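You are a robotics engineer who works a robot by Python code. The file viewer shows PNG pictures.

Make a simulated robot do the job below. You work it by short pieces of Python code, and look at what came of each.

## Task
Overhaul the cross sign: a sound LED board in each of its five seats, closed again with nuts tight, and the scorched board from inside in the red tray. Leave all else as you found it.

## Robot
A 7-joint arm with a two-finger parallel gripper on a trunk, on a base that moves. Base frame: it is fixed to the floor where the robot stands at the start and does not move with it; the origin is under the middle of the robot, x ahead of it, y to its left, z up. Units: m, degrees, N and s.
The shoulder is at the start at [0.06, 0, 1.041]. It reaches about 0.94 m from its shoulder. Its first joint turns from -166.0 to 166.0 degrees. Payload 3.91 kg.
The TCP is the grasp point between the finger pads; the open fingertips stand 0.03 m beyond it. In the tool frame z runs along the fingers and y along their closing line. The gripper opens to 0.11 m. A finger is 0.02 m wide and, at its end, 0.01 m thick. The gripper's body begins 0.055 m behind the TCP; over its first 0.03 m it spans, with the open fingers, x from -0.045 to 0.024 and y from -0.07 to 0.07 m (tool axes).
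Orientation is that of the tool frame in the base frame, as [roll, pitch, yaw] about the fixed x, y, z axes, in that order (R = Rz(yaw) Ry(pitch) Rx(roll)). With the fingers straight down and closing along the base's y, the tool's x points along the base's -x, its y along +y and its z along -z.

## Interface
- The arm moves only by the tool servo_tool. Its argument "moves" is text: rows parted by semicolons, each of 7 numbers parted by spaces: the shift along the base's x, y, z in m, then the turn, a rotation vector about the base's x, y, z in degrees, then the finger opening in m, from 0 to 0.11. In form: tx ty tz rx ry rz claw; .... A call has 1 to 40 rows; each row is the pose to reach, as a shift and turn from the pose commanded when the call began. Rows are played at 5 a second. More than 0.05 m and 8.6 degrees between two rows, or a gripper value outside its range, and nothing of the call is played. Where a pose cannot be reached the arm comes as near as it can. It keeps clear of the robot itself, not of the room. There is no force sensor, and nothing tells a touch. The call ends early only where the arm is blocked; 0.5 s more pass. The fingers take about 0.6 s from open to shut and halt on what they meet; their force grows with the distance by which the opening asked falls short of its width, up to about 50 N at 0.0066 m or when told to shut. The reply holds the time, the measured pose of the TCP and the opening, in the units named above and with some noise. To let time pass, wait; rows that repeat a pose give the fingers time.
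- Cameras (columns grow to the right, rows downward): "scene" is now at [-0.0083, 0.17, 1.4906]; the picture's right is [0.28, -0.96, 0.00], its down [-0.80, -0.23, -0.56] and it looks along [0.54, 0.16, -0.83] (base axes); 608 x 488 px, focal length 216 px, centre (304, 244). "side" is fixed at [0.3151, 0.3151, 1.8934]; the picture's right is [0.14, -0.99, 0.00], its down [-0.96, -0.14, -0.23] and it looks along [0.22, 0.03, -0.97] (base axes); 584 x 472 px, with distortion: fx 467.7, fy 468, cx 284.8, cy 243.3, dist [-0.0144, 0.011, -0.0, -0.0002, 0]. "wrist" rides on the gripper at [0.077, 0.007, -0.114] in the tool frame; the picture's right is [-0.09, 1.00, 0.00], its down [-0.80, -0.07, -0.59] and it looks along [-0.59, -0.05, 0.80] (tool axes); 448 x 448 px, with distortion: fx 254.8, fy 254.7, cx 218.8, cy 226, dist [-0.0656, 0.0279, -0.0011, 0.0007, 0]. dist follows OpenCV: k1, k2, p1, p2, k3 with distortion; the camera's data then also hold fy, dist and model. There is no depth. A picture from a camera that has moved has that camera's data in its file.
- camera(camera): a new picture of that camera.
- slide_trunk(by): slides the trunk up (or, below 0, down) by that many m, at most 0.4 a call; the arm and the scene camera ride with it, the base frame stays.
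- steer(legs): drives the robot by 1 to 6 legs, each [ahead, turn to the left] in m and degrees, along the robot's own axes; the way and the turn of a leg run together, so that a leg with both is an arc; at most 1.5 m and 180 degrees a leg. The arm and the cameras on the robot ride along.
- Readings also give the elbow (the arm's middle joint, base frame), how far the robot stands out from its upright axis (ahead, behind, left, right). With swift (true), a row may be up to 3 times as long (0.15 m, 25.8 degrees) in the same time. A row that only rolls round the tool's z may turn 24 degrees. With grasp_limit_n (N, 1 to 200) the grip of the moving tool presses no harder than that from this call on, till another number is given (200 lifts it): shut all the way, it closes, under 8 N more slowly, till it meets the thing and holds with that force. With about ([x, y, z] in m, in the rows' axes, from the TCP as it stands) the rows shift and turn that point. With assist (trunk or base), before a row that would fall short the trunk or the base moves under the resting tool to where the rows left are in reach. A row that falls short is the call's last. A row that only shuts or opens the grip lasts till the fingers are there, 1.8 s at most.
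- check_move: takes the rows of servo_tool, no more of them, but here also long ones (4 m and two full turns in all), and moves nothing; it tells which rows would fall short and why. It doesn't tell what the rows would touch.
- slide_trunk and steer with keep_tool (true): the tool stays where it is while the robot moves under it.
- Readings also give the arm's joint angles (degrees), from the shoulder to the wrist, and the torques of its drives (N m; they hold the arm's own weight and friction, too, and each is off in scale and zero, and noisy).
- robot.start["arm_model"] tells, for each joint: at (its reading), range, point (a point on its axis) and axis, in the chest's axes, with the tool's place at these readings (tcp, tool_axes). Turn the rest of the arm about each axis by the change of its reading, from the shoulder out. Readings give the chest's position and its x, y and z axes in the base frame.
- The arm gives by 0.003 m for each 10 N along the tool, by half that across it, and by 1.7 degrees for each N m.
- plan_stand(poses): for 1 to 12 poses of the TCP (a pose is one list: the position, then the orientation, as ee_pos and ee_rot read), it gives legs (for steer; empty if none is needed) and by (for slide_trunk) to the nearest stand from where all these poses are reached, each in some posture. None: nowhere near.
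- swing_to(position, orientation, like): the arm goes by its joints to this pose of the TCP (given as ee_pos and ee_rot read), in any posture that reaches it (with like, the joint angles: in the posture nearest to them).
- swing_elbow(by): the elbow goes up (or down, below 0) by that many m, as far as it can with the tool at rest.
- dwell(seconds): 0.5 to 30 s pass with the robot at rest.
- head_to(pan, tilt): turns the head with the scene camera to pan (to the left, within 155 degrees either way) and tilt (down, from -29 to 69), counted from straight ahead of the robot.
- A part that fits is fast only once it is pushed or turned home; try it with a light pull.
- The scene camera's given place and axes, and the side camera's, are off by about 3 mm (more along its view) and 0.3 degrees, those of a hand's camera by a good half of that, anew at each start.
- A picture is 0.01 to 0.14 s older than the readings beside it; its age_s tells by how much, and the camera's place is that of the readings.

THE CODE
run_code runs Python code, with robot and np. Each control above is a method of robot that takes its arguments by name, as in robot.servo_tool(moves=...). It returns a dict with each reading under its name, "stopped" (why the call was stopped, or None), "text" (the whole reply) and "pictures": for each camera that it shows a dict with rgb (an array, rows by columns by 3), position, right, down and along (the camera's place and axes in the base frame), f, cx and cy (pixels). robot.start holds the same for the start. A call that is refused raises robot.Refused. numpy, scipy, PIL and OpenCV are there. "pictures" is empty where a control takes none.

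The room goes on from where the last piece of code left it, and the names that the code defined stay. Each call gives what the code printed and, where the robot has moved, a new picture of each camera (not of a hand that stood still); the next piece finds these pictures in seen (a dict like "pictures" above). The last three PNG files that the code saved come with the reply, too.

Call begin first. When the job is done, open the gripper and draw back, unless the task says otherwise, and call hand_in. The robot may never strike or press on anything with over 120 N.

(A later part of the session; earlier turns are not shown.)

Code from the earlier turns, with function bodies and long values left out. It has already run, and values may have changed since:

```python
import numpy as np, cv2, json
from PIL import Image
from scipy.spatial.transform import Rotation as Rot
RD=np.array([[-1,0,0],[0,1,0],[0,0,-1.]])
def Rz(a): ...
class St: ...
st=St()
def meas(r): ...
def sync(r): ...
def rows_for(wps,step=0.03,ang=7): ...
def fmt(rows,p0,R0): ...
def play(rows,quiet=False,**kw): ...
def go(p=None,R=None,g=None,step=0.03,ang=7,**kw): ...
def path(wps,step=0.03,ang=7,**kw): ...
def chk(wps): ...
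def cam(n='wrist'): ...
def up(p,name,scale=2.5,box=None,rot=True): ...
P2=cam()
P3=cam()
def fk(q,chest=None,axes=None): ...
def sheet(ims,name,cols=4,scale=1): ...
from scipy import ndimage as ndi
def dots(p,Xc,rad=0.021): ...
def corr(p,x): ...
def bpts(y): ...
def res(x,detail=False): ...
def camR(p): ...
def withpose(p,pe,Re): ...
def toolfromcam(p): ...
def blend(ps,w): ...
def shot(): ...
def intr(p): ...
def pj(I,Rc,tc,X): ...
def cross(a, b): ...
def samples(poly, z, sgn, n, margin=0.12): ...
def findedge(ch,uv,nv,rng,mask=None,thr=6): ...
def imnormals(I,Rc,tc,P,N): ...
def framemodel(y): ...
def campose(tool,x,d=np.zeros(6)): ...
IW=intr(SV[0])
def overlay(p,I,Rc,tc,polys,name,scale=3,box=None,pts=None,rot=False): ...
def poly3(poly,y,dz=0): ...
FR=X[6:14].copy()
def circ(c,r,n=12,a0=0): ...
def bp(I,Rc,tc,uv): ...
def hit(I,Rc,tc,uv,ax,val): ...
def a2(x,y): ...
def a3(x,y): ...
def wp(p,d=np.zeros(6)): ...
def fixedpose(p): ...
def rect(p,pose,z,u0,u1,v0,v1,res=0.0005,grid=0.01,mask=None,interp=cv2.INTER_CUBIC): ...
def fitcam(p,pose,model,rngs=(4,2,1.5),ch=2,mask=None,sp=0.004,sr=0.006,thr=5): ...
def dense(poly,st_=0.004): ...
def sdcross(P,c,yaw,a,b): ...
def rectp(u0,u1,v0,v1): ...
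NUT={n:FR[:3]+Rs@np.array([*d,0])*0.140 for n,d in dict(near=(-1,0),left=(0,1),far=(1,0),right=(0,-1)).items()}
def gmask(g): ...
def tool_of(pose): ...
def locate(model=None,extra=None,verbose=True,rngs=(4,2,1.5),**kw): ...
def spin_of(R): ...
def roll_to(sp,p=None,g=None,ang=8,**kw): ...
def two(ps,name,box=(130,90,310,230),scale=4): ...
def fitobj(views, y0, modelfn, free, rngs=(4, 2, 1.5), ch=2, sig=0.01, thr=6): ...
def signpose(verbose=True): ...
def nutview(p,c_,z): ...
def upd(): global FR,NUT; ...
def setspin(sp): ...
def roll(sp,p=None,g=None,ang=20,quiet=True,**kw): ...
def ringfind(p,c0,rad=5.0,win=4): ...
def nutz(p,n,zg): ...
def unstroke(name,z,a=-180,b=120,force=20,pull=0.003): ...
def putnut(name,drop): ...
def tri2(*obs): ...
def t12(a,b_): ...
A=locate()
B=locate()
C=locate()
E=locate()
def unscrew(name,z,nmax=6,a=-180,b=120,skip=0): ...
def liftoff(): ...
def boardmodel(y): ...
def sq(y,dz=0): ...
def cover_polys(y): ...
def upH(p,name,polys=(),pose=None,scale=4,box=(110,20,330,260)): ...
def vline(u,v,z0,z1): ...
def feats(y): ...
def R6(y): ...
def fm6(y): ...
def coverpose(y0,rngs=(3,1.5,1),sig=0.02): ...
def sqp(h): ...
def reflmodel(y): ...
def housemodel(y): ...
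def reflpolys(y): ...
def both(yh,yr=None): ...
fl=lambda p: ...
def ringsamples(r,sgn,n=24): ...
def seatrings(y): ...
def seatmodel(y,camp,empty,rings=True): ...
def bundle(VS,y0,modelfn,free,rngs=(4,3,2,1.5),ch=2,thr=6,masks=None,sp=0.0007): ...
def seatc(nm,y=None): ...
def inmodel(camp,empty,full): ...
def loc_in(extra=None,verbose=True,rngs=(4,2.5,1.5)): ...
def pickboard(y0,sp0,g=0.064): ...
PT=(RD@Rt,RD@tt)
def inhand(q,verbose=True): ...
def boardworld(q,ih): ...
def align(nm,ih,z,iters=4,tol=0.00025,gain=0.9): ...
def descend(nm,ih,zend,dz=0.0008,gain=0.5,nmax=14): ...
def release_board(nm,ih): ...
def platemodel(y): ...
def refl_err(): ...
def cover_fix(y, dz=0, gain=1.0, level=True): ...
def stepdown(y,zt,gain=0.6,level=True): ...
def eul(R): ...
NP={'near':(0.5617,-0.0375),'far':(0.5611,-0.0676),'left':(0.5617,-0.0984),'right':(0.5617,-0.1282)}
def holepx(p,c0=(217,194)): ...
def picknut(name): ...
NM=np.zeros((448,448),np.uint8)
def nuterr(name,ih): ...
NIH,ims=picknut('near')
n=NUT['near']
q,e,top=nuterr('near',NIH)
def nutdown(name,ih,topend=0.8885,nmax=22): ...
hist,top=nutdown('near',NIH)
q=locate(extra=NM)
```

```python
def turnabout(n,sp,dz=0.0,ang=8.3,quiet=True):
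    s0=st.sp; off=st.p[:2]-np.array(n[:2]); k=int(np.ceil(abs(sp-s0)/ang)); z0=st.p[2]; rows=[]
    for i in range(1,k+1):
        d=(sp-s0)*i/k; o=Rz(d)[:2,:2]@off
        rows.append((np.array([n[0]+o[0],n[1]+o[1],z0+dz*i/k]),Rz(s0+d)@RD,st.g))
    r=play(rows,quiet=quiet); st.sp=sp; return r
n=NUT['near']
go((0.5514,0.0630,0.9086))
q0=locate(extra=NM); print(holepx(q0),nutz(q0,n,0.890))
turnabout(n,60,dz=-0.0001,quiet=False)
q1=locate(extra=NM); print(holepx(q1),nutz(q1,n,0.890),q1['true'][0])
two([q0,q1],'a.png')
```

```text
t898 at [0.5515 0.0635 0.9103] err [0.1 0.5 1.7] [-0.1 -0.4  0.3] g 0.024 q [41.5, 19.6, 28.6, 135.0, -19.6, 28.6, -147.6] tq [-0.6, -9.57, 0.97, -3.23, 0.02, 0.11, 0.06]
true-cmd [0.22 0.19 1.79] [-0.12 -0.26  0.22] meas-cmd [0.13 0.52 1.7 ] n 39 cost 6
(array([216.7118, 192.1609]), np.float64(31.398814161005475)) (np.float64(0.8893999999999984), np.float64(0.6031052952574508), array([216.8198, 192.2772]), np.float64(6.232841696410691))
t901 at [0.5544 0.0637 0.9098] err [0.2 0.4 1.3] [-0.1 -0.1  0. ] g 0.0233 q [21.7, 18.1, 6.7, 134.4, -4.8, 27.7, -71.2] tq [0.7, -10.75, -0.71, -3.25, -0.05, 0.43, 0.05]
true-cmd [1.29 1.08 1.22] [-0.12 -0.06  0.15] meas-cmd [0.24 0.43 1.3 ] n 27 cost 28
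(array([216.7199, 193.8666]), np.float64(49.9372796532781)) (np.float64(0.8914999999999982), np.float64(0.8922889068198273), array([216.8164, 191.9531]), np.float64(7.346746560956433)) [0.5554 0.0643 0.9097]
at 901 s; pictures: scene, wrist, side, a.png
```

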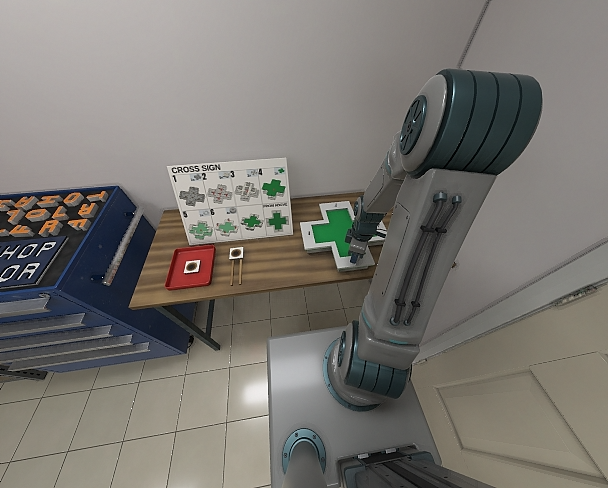

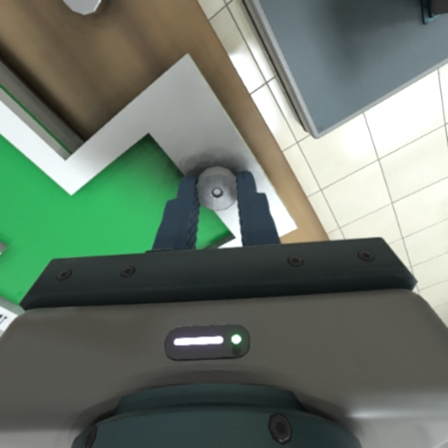

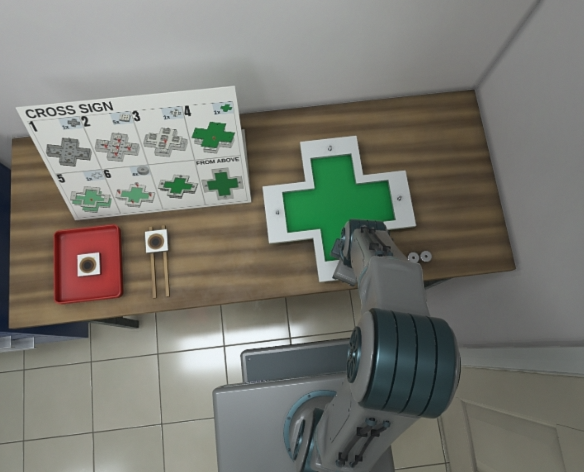

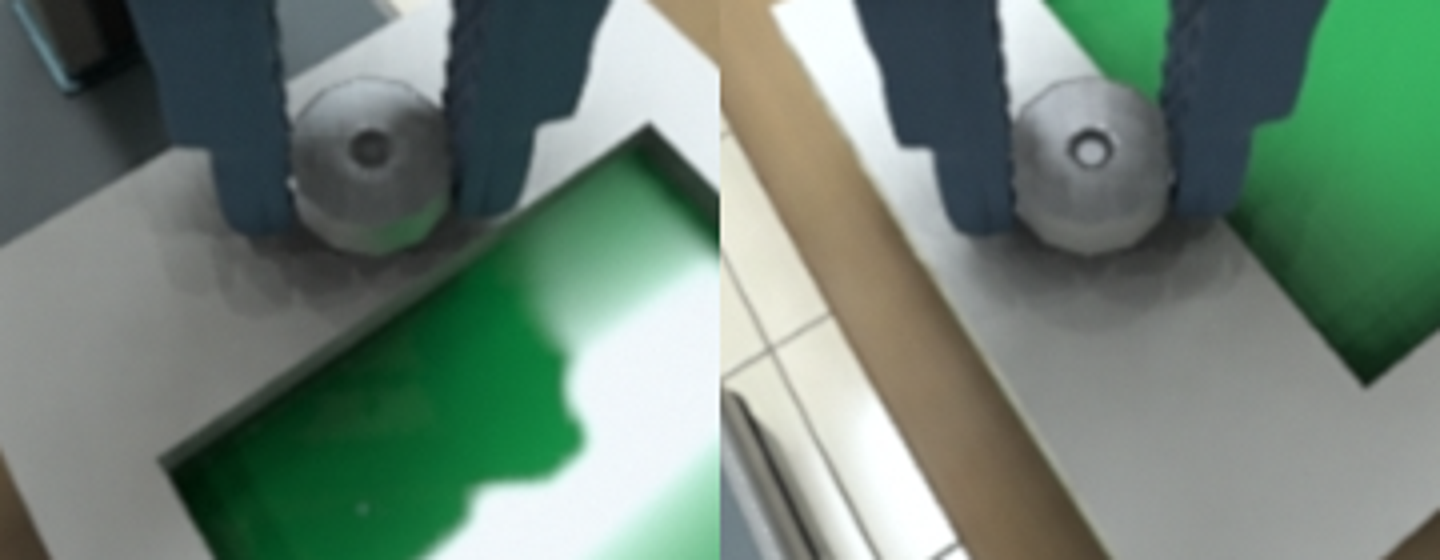

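```python
def regrip(name,z,a,force=20):
    n=NUT[name]
    go(g=0.036,quiet=True); go((n[0],n[1],z),quiet=True); roll(a,ang=23.5); go((n[0],n[1],z),quiet=True)
    q=locate(extra=NM,verbose=False); nz=nutz(q,n,z-0.0195)
    print(name,'open: true-stud',np.round((q['true'][0][:2]-n[:2])*1000,2),'z %.4f'%q['true'][0][2],'nut top %.4f'%nz[0],'miss %.1f'%nz[1],'px',np.round(nz[2],1))
    go(g=0,grasp_limit_n=force,quiet=True); print('  w',st.last['gripper_width'])
    return q
def stroke(b,step=110,ang=20,dz=0.0):
    out=[]
    while st.sp>b+1e-6:
        s=max(b,st.sp-step); r=roll(s,ang=ang); pm,Rm=meas(r); ea=np.degrees(Rot.from_matrix(Rm@st.R.T).as_rotvec())
        print('  sp',s,'err',np.round((pm-st.p)*1000,1),'lag %.1f'%ea[2],'j7 tq',r['joint torques'][6],'w',r['gripper_width'])
        if r['joint torques'][6]>0.18 or ea[2]>1.2: print('  resist'); return True
    return False
q0=regrip('near',0.9088,150)
stroke(-180)
q1=locate(extra=NM,verbose=False); print(nutz(q1,n,0.889))
go(st.p+[0,0,0.003]); q2=locate(extra=NM); print(nutz(q2,n,0.889))
go(st.p-[0,0,0.003])
two([q0,q1,q2],'a.png')
```

```text
near open: true-stud [0.42 0.93] z 0.9090 nut top 0.8889 miss 0.8 px [217.4 195.4]
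  w 0.0235
  sp 40 err [ 0.3  1.6 -1.7] lag -0.3 j7 tq 0.02 w 0.0235
  sp -70 err [-0.1  0.5 -0.3] lag -0.0 j7 tq -0.03 w 0.0235
  sp -180 err [ 0.1  0.7 -1.8] lag -0.0 j7 tq -0.05 w 0.0235
(np.float64(0.8876999999999986), np.float64(0.5116572437779021), array([216.7177, 195.2501]), np.float64(6.2188950316452685))
t911 at [0.5529 0.0616 0.909 ] err [-0.  -0.2 -2.8] [0.2 0.1 0.1] g 0.0235 q [-29.3, 27.0, -52.3, 134.4, 39.0, 35.0, 126.3] tq [0.55, -15.07, -5.26, -6.64, -0.04, -0.06, -0.03]
true-cmd [-0.09  0.32 -3.87] [ 0.15  0.08 -0.05] meas-cmd [-0.01 -0.16 -2.8 ] n 40 cost 20
(np.float64(0.8876999999999986), np.float64(0.5114167999868006), array([216.7465, 195.2021]), np.float64(6.250915153528227))
t912 at [0.5514 0.063  0.908 ] err [-1.5  1.3 -0.8] [0.1 0.  0.1] g 0.0235 q [-28.9, 27.1, -51.9, 134.6, 39.4, 34.6, 125.8] tq [0.62, -14.24, -4.41, -5.83, 0.14, -0.08, -0.03]
at 912 s; pictures: scene, wrist, side
```

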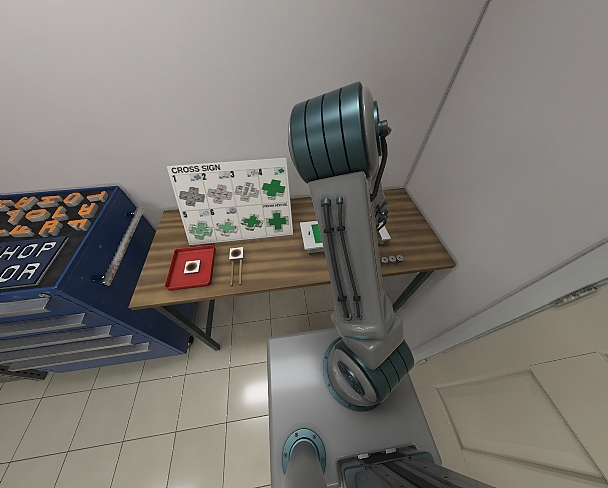

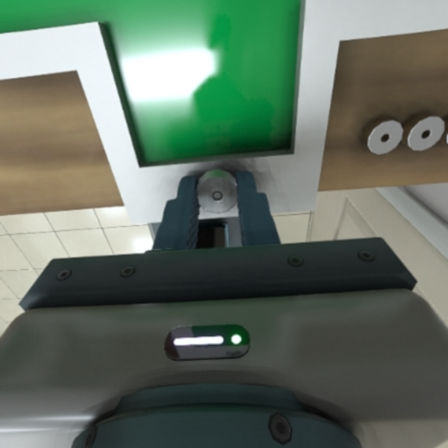

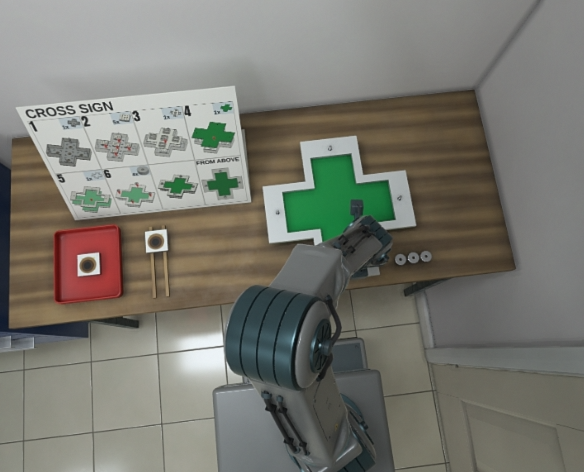

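```python
for z in (0.9078,0.907):
    q0=regrip('near',z,150)
    if stroke(-180): break
q1=locate(extra=NM,verbose=False); print(nutz(q1,n,0.887))
two([q0,q1],'a.png')
```

```text
near open: true-stud [-0.24  0.41] z 0.9074 nut top 0.8878 miss 0.8 px [216.1 195.4]
  w 0.0248
  sp 40 err [-0.9 -0.3  0.1] lag -0.2 j7 tq -0.02 w 0.0233
  sp -70 err [ 0.1  0.5 -0.9] lag -0.3 j7 tq 0.06 w 0.0233
  sp -180 err [ 0.5  0.2 -1.2] lag -0.5 j7 tq 0.0 w 0.0233
near open: true-stud [0.54 0.03] z 0.9073 nut top 0.8874 miss 0.8 px [216.4 196.2]
  w 0.0248
  sp 40 err [-0.3 -1.4 -0.4] lag -0.2 j7 tq 0.0 w 0.0248
  sp -70 err [-0.4 -1.1  0. ] lag 0.0 j7 tq -0.06 w 0.0234
  sp -180 err [ 0.1 -1.4 -0.2] lag -0.2 j7 tq 0.06 w 0.0234
(np.float64(0.8865999999999987), np.float64(1.2014583768168186), array([216.7755, 196.4063]), np.float64(5.35382421515342))
at 936 s; pictures: scene, wrist, side, a.png
```

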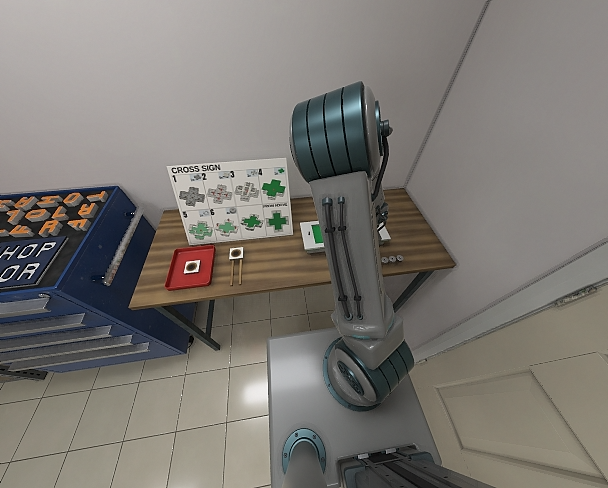

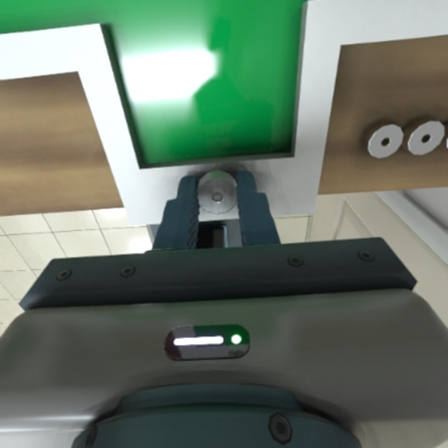

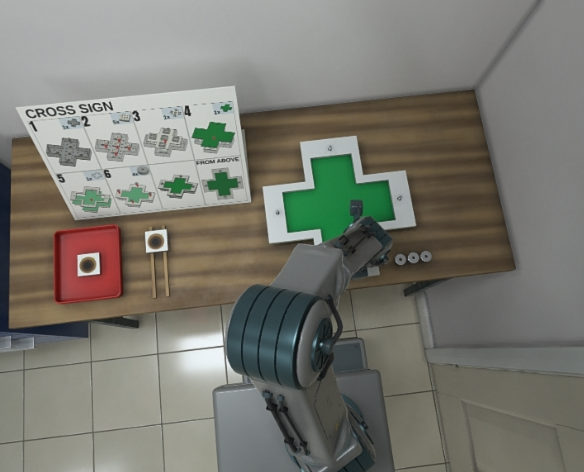

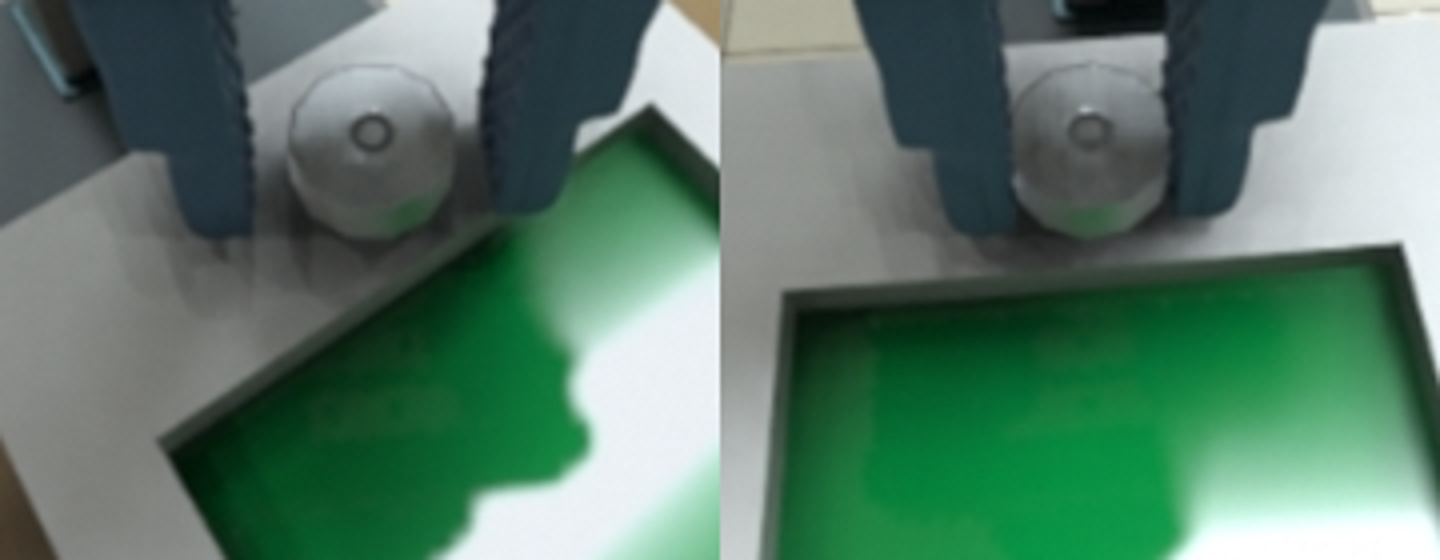

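```python
def stroke(b,step=110,ang=20,tq=0.18,lagmax=1.2):
    while st.sp>b+1e-6:
        s=max(b,st.sp-step); r=roll(s,ang=ang); pm,Rm=meas(r); ea=np.degrees(Rot.from_matrix(Rm@st.R.T).as_rotvec())
        print('  sp',s,'err',np.round((pm-st.p)*1000,1),'lag %.1f'%ea[2],'j7 tq',r['joint torques'][6],'w',r['gripper_width'])
        if r['joint torques'][6]>tq or ea[2]>lagmax: print('  resist'); return True
    return False
q0=regrip('near',0.9062,150)
res=stroke(-180,step=20,ang=10)
q1=locate(extra=NM,verbose=False); print(nutz(q1,n,0.886))
two([q0,q1],'a.png')
```

```text
near open: true-stud [0.55 0.97] z 0.9067 nut top 0.8866 miss 0.7 px [217.7 195.4]
  w 0.025
  sp 130 err [-0.4 -0.1 -0.6] lag 0.0 j7 tq 0.06 w 0.025
  sp 110 err [-0.2 -0.2 -0.7] lag -0.1 j7 tq -0.03 w 0.0249
  sp 90 err [-0.1 -0.3 -0.7] lag 0.1 j7 tq 0.01 w 0.0245
  sp 70 err [-0.5 -1.1  0.8] lag -0.1 j7 tq -0.01 w 0.0234
  sp 50 err [-0.6 -1.   0.8] lag 0.0 j7 tq 0.04 w 0.0234
  sp 30 err [-0.5 -0.9  0.7] lag 0.1 j7 tq 0.05 w 0.0234
  sp 10 err [-0.6 -0.9  0.7] lag -0.1 j7 tq 0.04 w 0.0234
  sp -10 err [-0.6 -0.8  0.6] lag 0.2 j7 tq -0.07 w 0.0234
  sp -30 err [-0.6 -0.7  0.6] lag 0.3 j7 tq -0.01 w 0.0234
  sp -50 err [-0.6 -0.6  0.5] lag 0.1 j7 tq -0.01 w 0.0234
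  sp -70 err [-0.4 -0.6  0.4] lag 0.0 j7 tq 0.05 w 0.0234
  sp -90 err [-0.3 -0.6  0.4] lag -0.2 j7 tq 0.02 w 0.0234
  sp -110 err [-0.2 -0.6  0.3] lag 0.0 j7 tq 0.07 w 0.0234
  sp -130 err [-0.1 -0.6  0.3] lag 0.2 j7 tq 0.06 w 0.0234
  sp -150 err [-0.2 -0.7  0.3] lag 0.1 j7 tq -0.02 w 0.0234
  sp -170 err [ 0.1  0.7 -1. ] lag -0.1 j7 tq 0.08 w 0.0234
  sp -180 err [ 0.1  0.7 -1. ] lag -0.1 j7 tq 0.07 w 0.0234
(np.float64(0.8855999999999988), np.float64(1.2022447264451908), array([216.3481, 196.7293]), np.float64(3.716667416632988))
at 958 s; pictures: scene, wrist, side, a.png
```

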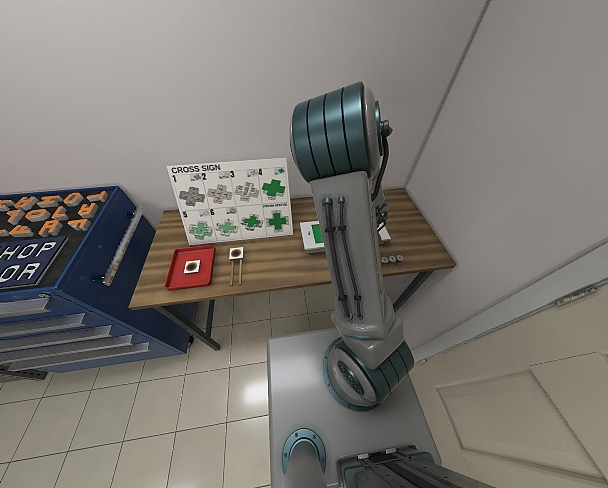

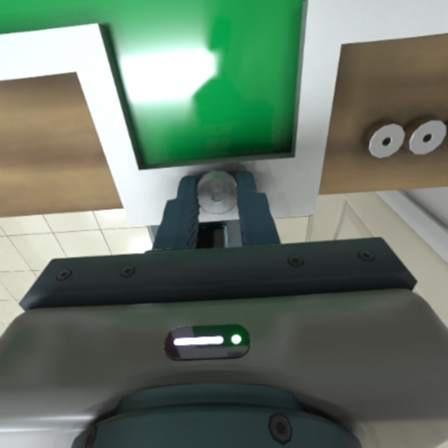

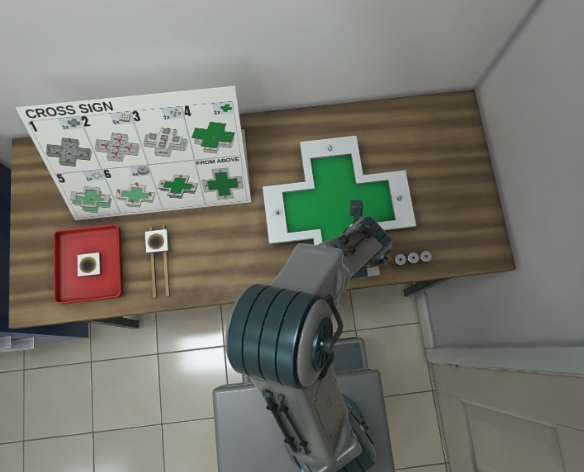

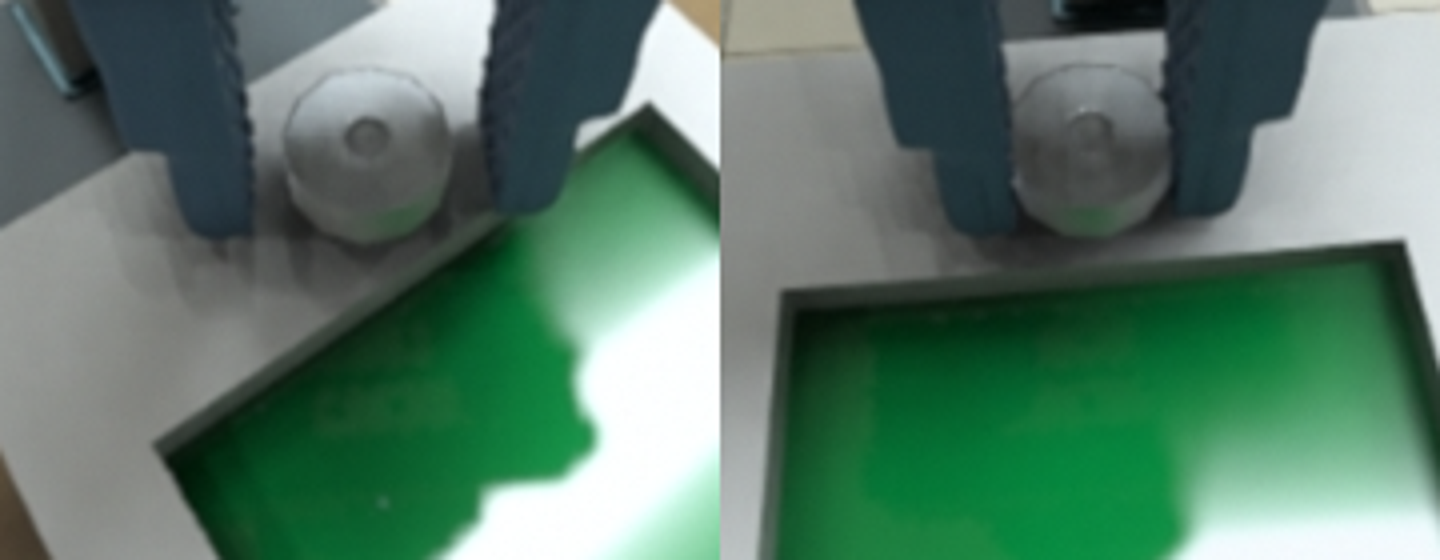

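```python
q0=regrip('near',0.9056,120)
res=stroke(-60,step=8,ang=8,tq=0.2,lagmax=1.2)
q1=locate(extra=NM,verbose=False); print(nutz(q1,n,0.886))
two([q0,q1],'a.png')
```

```text
near open: true-stud [1.24 0.48] z 0.9058 nut top 0.8868 miss 0.9 px [217.8 196.7]
  w 0.0249
  sp 112 err [ 0.6 -0.1  0.8] lag 0.2 j7 tq 0.03 w 0.0249
  sp 104 err [ 0.6 -0.1  0.8] lag 0.2 j7 tq -0.02 w 0.0249
  sp 96 err [ 0.6 -0.1  0.8] lag 0.2 j7 tq 0.03 w 0.0249
  sp 88 err [ 0.6 -0.2  0.8] lag 0.0 j7 tq 0.04 w 0.0249
  sp 80 err [ 0.6 -0.2  0.8] lag 0.0 j7 tq 0.02 w 0.0249
  sp 72 err [ 0.5 -0.2  0.7] lag 0.3 j7 tq 0.02 w 0.0249
  sp 64 err [ 0.5 -0.2  0.7] lag 0.3 j7 tq 0.11 w 0.0249
  sp 56 err [ 0.5 -0.2  0.7] lag 0.0 j7 tq 0.07 w 0.0249
  sp 48 err [ 0.4 -0.2  0.7] lag 0.2 j7 tq 0.11 w 0.0249
  sp 40 err [ 0.4 -0.2  0.7] lag 0.5 j7 tq 0.19 w 0.0249
  sp 32 err [ 0.4 -0.2  0.7] lag 0.4 j7 tq 0.12 w 0.0249
  sp 24 err [ 0.2 -0.1  0.8] lag 0.5 j7 tq 0.2 w 0.025
  sp 16 err [-0.2 -0.1  0.9] lag 0.0 j7 tq 0.08 w 0.0251
  sp 8 err [-0.1 -0.   1.2] lag 0.3 j7 tq 0.0 w 0.0251
  sp 0 err [0.  0.  1.2] lag -0.3 j7 tq -0.11 w 0.0244
  sp -8 err [-0.1  0.2  0.7] lag 0.3 j7 tq 0.13 w 0.0236
  sp -16 err [0.1 0.2 0.7] lag 0.0 j7 tq 0.12 w 0.0231
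  sp -24 err [0.1 0.4 0.7] lag 0.3 j7 tq 0.25 w 0.0231
  resist
(np.float64(0.8892999999999984), np.float64(2.4674334061946475), array([213.9807, 198.3431]), np.float64(2.0356190126318094))
at 976 s; pictures: scene, wrist, side, a.png
```

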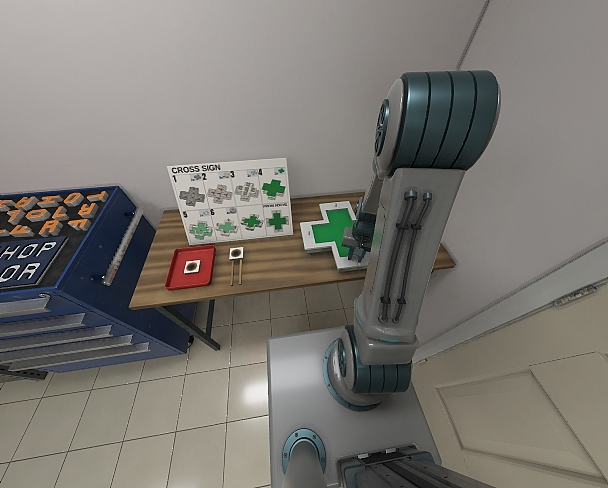

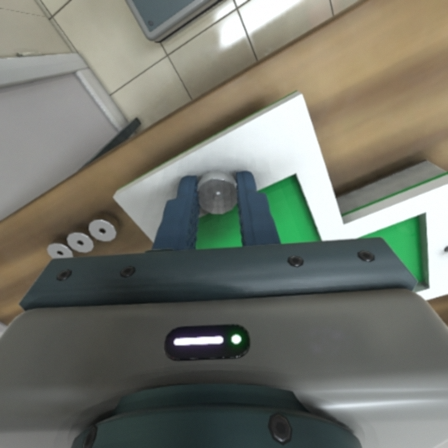

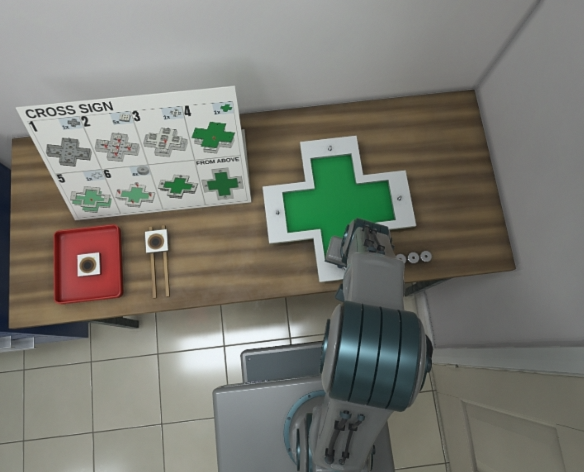

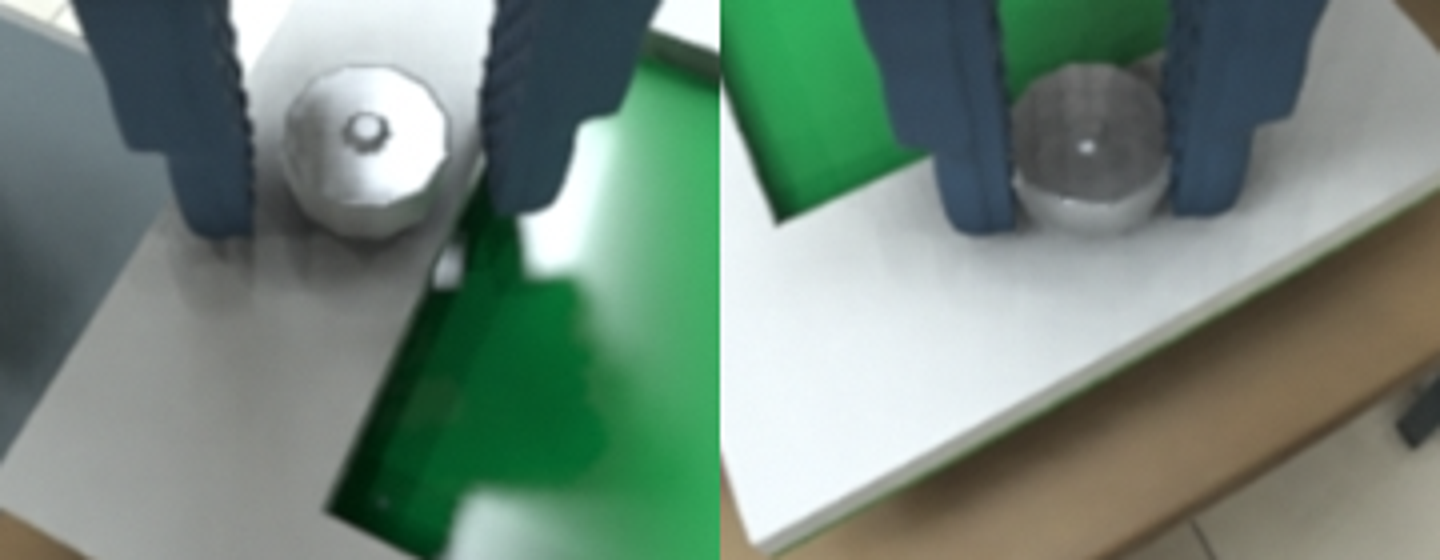

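```python
def tq7(k=3):
    v=[];L=[]
    for i in range(k):
        r=go(quiet=True); v.append(r['joint torques'][6]); pm,Rm=meas(r); L.append(np.degrees(Rot.from_matrix(Rm@st.R.T).as_rotvec())[2])
    return np.mean(v),np.mean(L),r['gripper_width']
go(g=0,grasp_limit_n=35,quiet=True)
print(st.sp,tq7())
ims=[shot()]
for i in range(5):
    roll(st.sp-2.5); t_=tq7(2); print(st.sp,np.round(t_,4))
    if t_[0]>0.4: break
ims.append(shot())
two(ims,'a.png'); 
old=FR.copy(); print(old, signpose())
```

```text
-24 (np.float64(0.09666666666666668), np.float64(-0.16666666666666274), 0.0234)
-26.5 [0.13   0.3    0.0234]
-29.0 [0.2    0.3501 0.0234]
-31.5 [0.19   0.35   0.0234]
-34.0 [0.215  0.35   0.0234]
-36.5 [0.225  0.35   0.0234]
sign moved (mm, mm, deg) [-0.37 -0.55] 0.3 131 36
[0.6929 0.0626 0.8725 0.006  0.0671 0.1669 0.0486 0.1235] [0.6928 0.0624 0.8725 0.008  0.0671 0.1669 0.0486 0.1235]
at 983 s; pictures: scene, wrist, side, a.png
```

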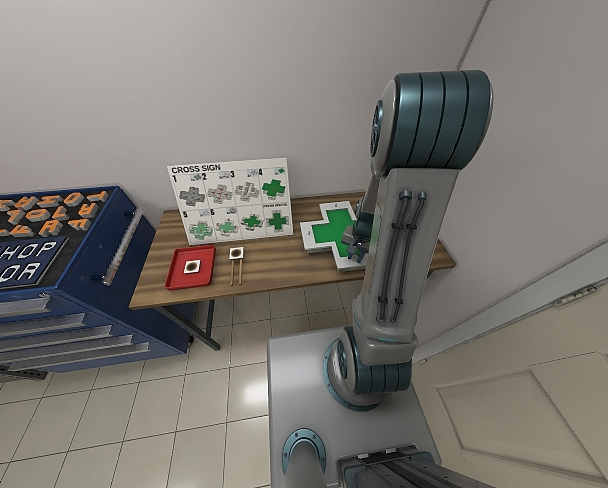

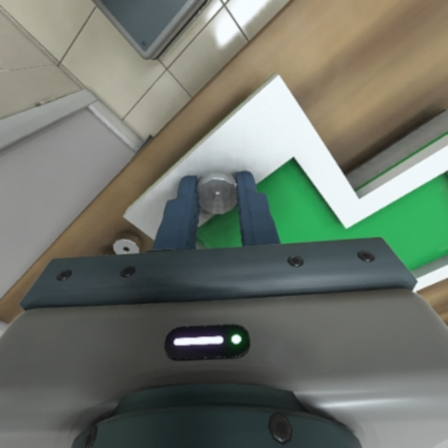

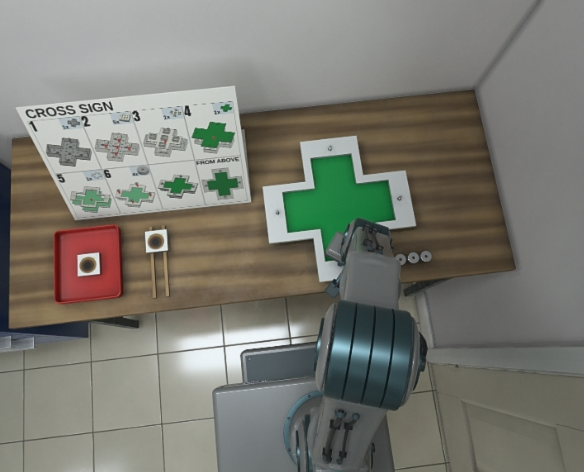

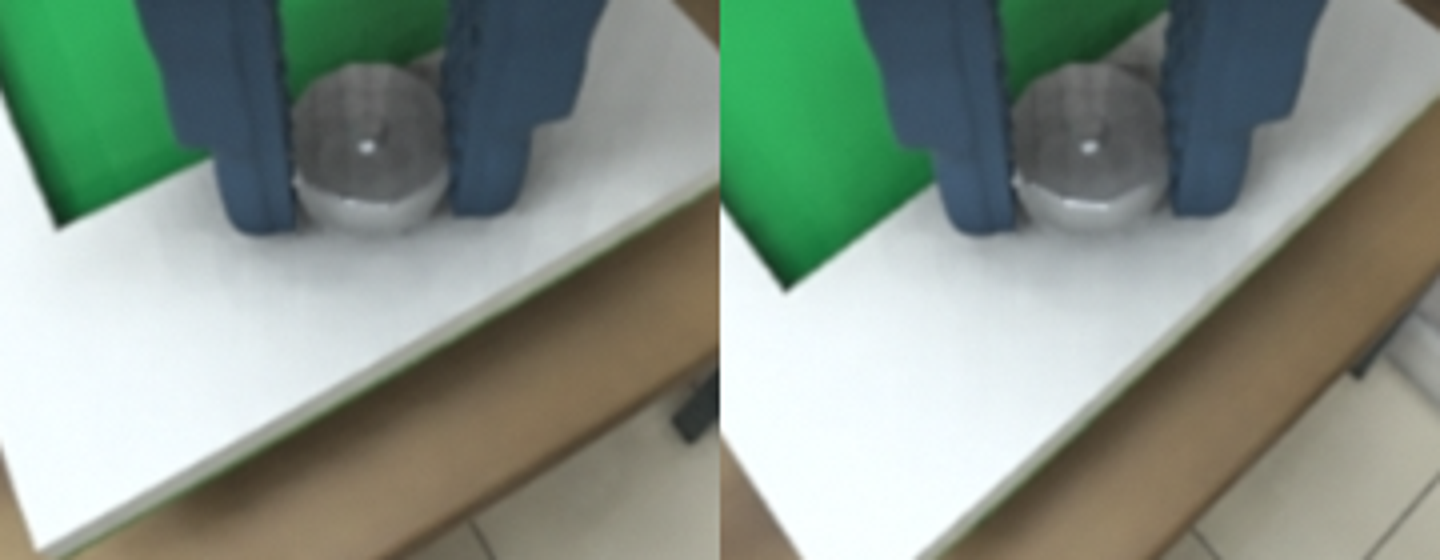

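```python
ims=[shot()]
for i in range(12):
    roll(st.sp-3); t_=tq7(2); print(st.sp,np.round(t_,4))
    if t_[0]>0.35 or t_[2]>0.0241: break
ims.append(shot())
two(ims,'a.png'); 
print(signpose())
```

```text
-39.5 [0.19   0.45   0.0234]
-42.5 [0.17   0.45   0.0234]
-45.5 [0.205  0.4    0.0234]
-48.5 [0.18   0.5498 0.0234]
-51.5 [0.135  0.5499 0.0234]
-54.5 [0.2    0.1497 0.0234]
-57.5 [0.165  0.3498 0.0232]
-60.5 [0.17   0.4998 0.0232]
-63.5 [0.195  0.2502 0.0233]
-66.5 [0.105  0.3502 0.0233]
-69.5 [0.21   0.2999 0.0233]
-72.5 [0.21   0.4998 0.0233]
sign moved (mm, mm, deg) [-0.37 -0.6 ] 0.29 129 35
[0.6928 0.0623 0.8725 0.0079 0.0671 0.1669 0.0486 0.1235]
at 996 s; pictures: scene, wrist, side, a.png
```

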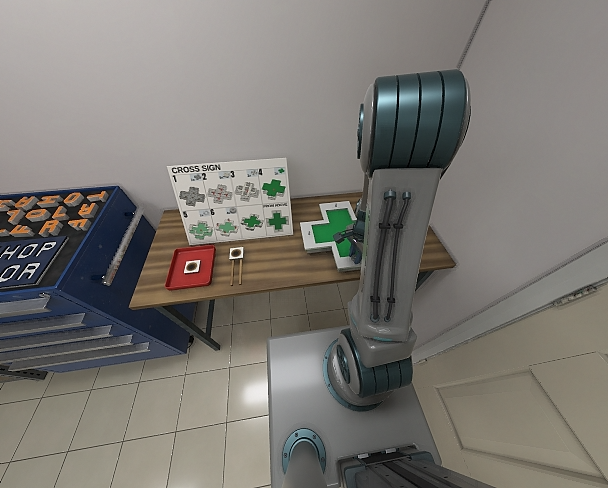

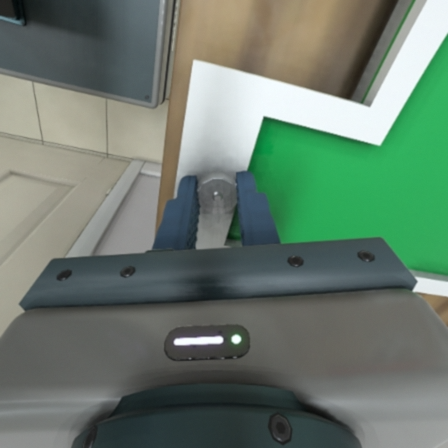

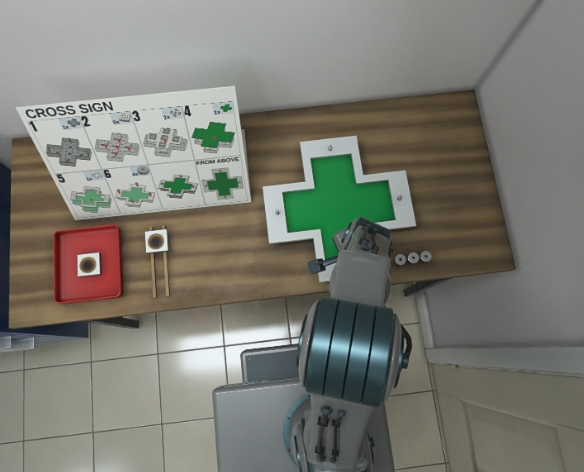

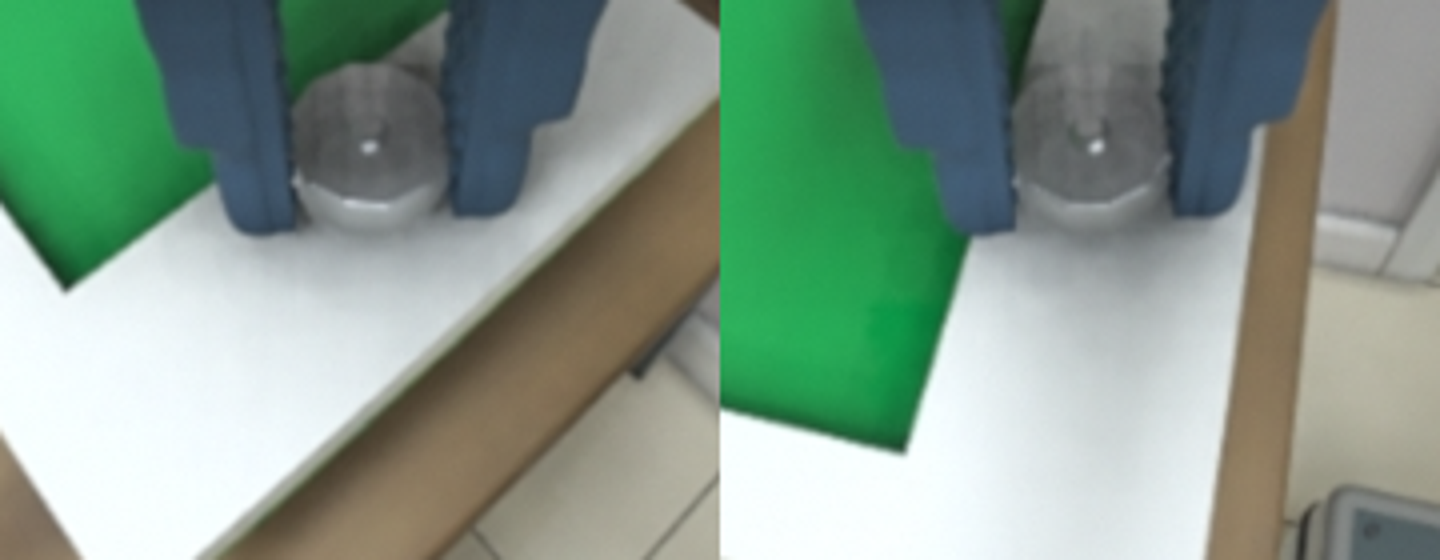

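```python
s_end=st.sp
for i in range(16):
    roll(st.sp+5); t_=tq7(3); print(st.sp-s_end,np.round(t_,4))
q=locate(extra=NM); two([q],'a.png')
```

```text
5.0 [-0.1233 -0.1999  0.0235]
10.0 [-0.1233 -0.5     0.0235]
15.0 [-0.0933 -0.1331  0.0235]
20.0 [-0.07   -0.3667  0.0235]
25.0 [-0.0767  0.0668  0.0235]
30.0 [-0.11    0.0003  0.0235]
35.0 [-0.1067 -0.0332  0.0235]
40.0 [-0.1033 -0.2999  0.0235]
45.0 [-0.1133 -0.1998  0.0235]
50.0 [-0.1033 -0.233   0.0235]
55.0 [-0.1033 -0.2997  0.0235]
60.0 [-0.1033 -0.2998  0.0235]
65.0 [-0.09   -0.2665  0.0235]
70.0 [-0.09   -0.3332  0.0235]
75.0 [-0.0867 -0.3332  0.0235]
80.0 [-0.08   -0.2663  0.0235]
true-cmd [ 0.2  -0.3   1.11] [ 0.19 -0.04 -0.21] meas-cmd [-1.69 -0.22  1.  ] n 19 cost 3
at 1019 s; pictures: scene, wrist, side, a.png
```

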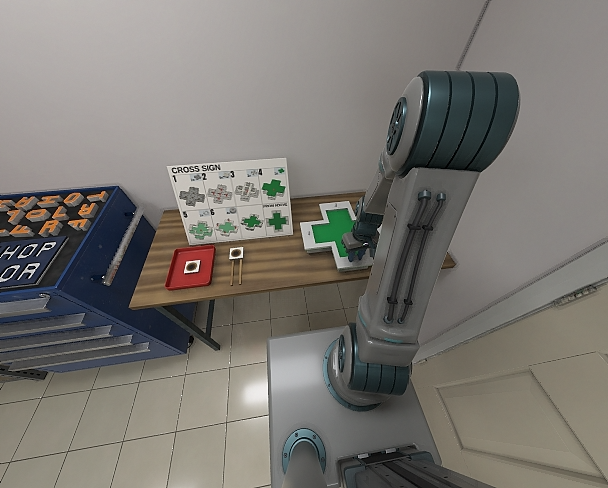

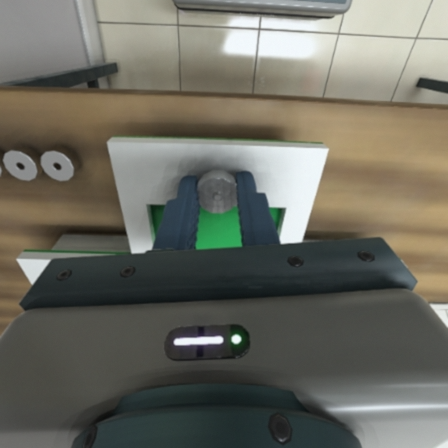

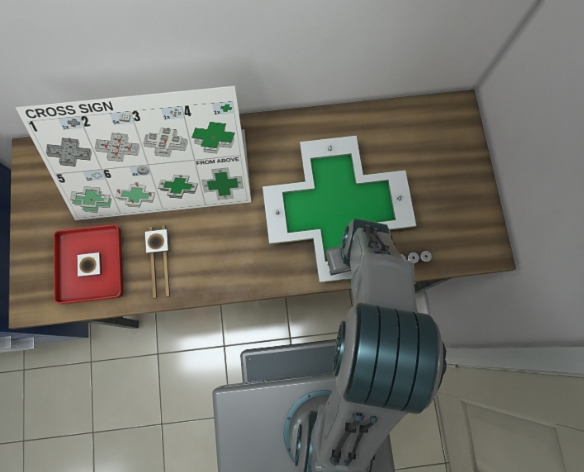

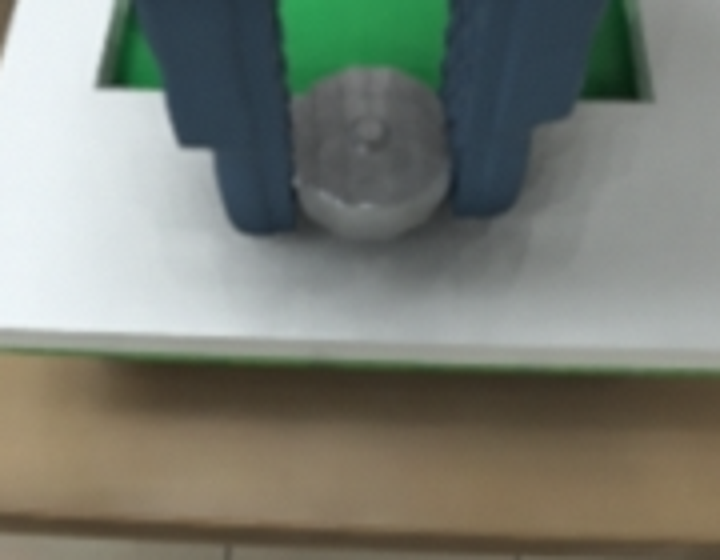

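```python
for i in range(14):
    roll(st.sp+6); t_=tq7(3); print(st.sp,st.sp-s_end,np.round(t_,4),np.round((meas(st.last)[0]-st.p)*1000,1))
q=locate(extra=NM); print(nutz(q,n,0.886)); two([q],'a.png')
```

```text
13.5 86.0 [-0.09    0.0001  0.0235] [-1.7 -0.2  1. ]
19.5 92.0 [-0.09   -0.2665  0.0235] [-1.7 -0.3  1. ]
25.5 98.0 [-0.08    0.0002  0.0235] [-1.7 -0.3  1. ]
31.5 104.0 [-0.06   -0.0999  0.0235] [-1.6 -0.3  1. ]
37.5 110.0 [-0.0633 -0.1998  0.0235] [-1.6 -0.3  1. ]
43.5 116.0 [-0.07    0.1001  0.0235] [-1.6 -0.3  1.1]
49.5 122.0 [-0.0533 -0.1999  0.0235] [-1.6 -0.4  1.1]
55.5 128.0 [-0.0533 -0.0998  0.0235] [-1.5 -0.5  1.1]
61.5 134.0 [-0.0133 -0.1999  0.0235] [-1.5 -0.5  1.1]
67.5 140.0 [-0.03    0.0003  0.0235] [-1.5 -0.5  1.1]
73.5 146.0 [-0.0267 -0.0998  0.0235] [-1.4 -0.5  1.1]
79.5 152.0 [-0.0367 -0.1999  0.0235] [-1.4 -0.5  1.1]
85.5 158.0 [-0.0233  0.      0.0235] [-1.4 -0.5  1.1]
91.5 164.0 [0.0267 0.     0.0235] [-1.4 -0.5  1.1]
true-cmd [0.72 0.11 1.07] [ 0.    0.01 -0.14] meas-cmd [-1.45 -0.5   1.1 ] n 28 cost 13
(np.float64(0.8874999999999986), np.float64(0.5991450962464131), array([217.219 , 196.0668]), np.float64(7.224552353091419))
at 1039 s; pictures: scene, wrist, side, a.png
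```

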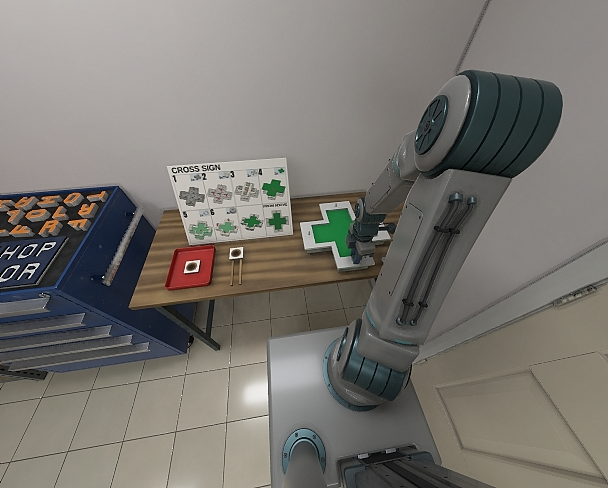

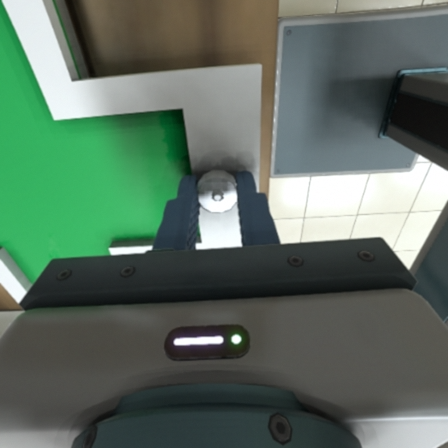

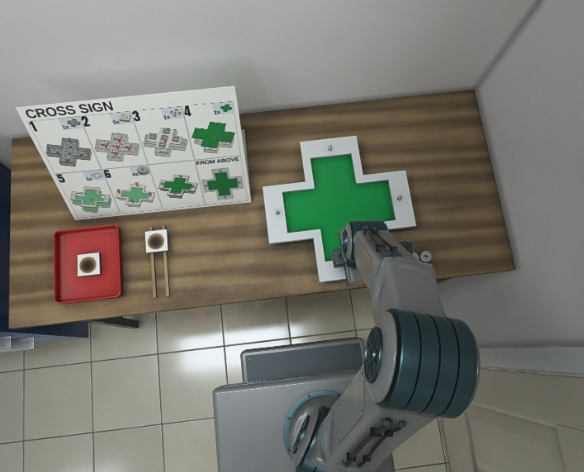

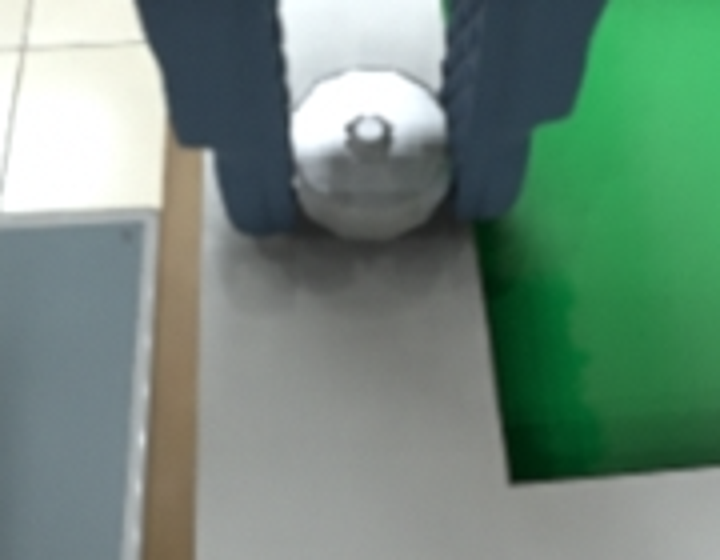

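```python
def walk(o,nm,d=0):
    if isinstance(o,dict):
        if 'rgb' in o and isinstance(o['rgb'],np.ndarray):
            yield nm,o; return
        if d<3:
            for k,v in list(o.items()): yield from walk(v,nm+'[%r]'%(k,),d+1)
    elif isinstance(o,(list,tuple)) and d<3 and len(o)<200:
        for i,v in enumerate(o): yield from walk(v,nm+'[%d]'%i,d+1)
seenid=set()
for k,v in list(globals().items()):
    if k.startswith('_') or k=='seen': continue
    for nm,p in walk(v,k):
        if id(p['rgb']) in seenid or p['rgb'].shape[0]!=448: continue
        seenid.add(id(p['rgb']))
        try: pe,Re=toolfromcam(p)
        except Exception as e: continue
        dd={a:np.linalg.norm(pe[:2]-b[:2]) for a,b in NUT.items()}; a=min(dd,key=dd.get)
        if dd[a]<0.06 and pe[2]<0.99: print(nm,a,np.round(pe,4),'spin %.0f'%spin_of(Re),'tilt %.0f'%np.degrees(np.arccos(-Re[2,2])))
```

```text
P2 near [0.503  0.0634 0.9166] spin -0 tilt 60
P3 near [0.5593 0.0633 0.9405] spin -0 tilt 45
A left [0.6918 0.2012 0.9065] spin -90 tilt 0
ims[0] near [0.5528 0.0611 0.9071] spin -36 tilt 0
ims[1] near [0.5529 0.0616 0.9065] spin -72 tilt 0
B left [0.6913 0.2018 0.905 ] spin -90 tilt 0
C left [0.6918 0.2032 0.9053] spin -110 tilt 0
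E left [0.6916 0.2041 0.9073] spin 120 tilt 0
q near [0.5529 0.0626 0.9056] spin 91 tilt 0
q0 near [0.554  0.0625 0.907 ] spin 120 tilt 0
q1 near [0.5516 0.0626 0.907 ] spin -24 tilt 0
q2 near [0.5523 0.0622 0.9087] spin 180 tilt 0
qq right [ 0.6935 -0.0227  0.8595] spin -90 tilt 0
hist[0] near [0.5505 0.0635 0.9252] spin 150 tilt 0
hist[1] near [0.5519 0.0635 0.9243] spin 150 tilt 0
hist[2] near [0.5514 0.0632 0.9231] spin 150 tilt 0
hist[3] near [0.5513 0.0633 0.9218] spin 150 tilt 0
hist[4] near [0.5512 0.064  0.9215] spin 150 tilt 0
hist[5] near [0.5513 0.0632 0.9195] spin 150 tilt 0
hist[6] near [0.5511 0.0627 0.9175] spin 150 tilt 0
hist[7] near [0.5509 0.0637 0.9156] spin 150 tilt 0
hist[8] near [0.5499 0.0622 0.9145] spin 150 tilt 0
hist[9] near [0.5506 0.0637 0.913 ] spin 150 tilt 0
hist[10] near [0.5506 0.0636 0.9108] spin 150 tilt 0
hist[11] near [0.5505 0.0637 0.9108] spin 150 tilt 0
at 1039 s; pictures: none, as the robot has not moved
```

```python
sheet([np.array(Image.fromarray(p['rgb']).crop((180,160,254,222)).rotate(180)) for p in (A,B,C,E,q0,q)],'a.png',3,7)
sheet([np.array(Image.fromarray(p['rgb']).rotate(180)) for p in (P2,P3)],'b.png',2,1.5) if False else None
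up(P2,'b.png',2); up(P3,'c.png',2)
```

```text
at 1039 s; pictures: a.png, b.png, c.png
```

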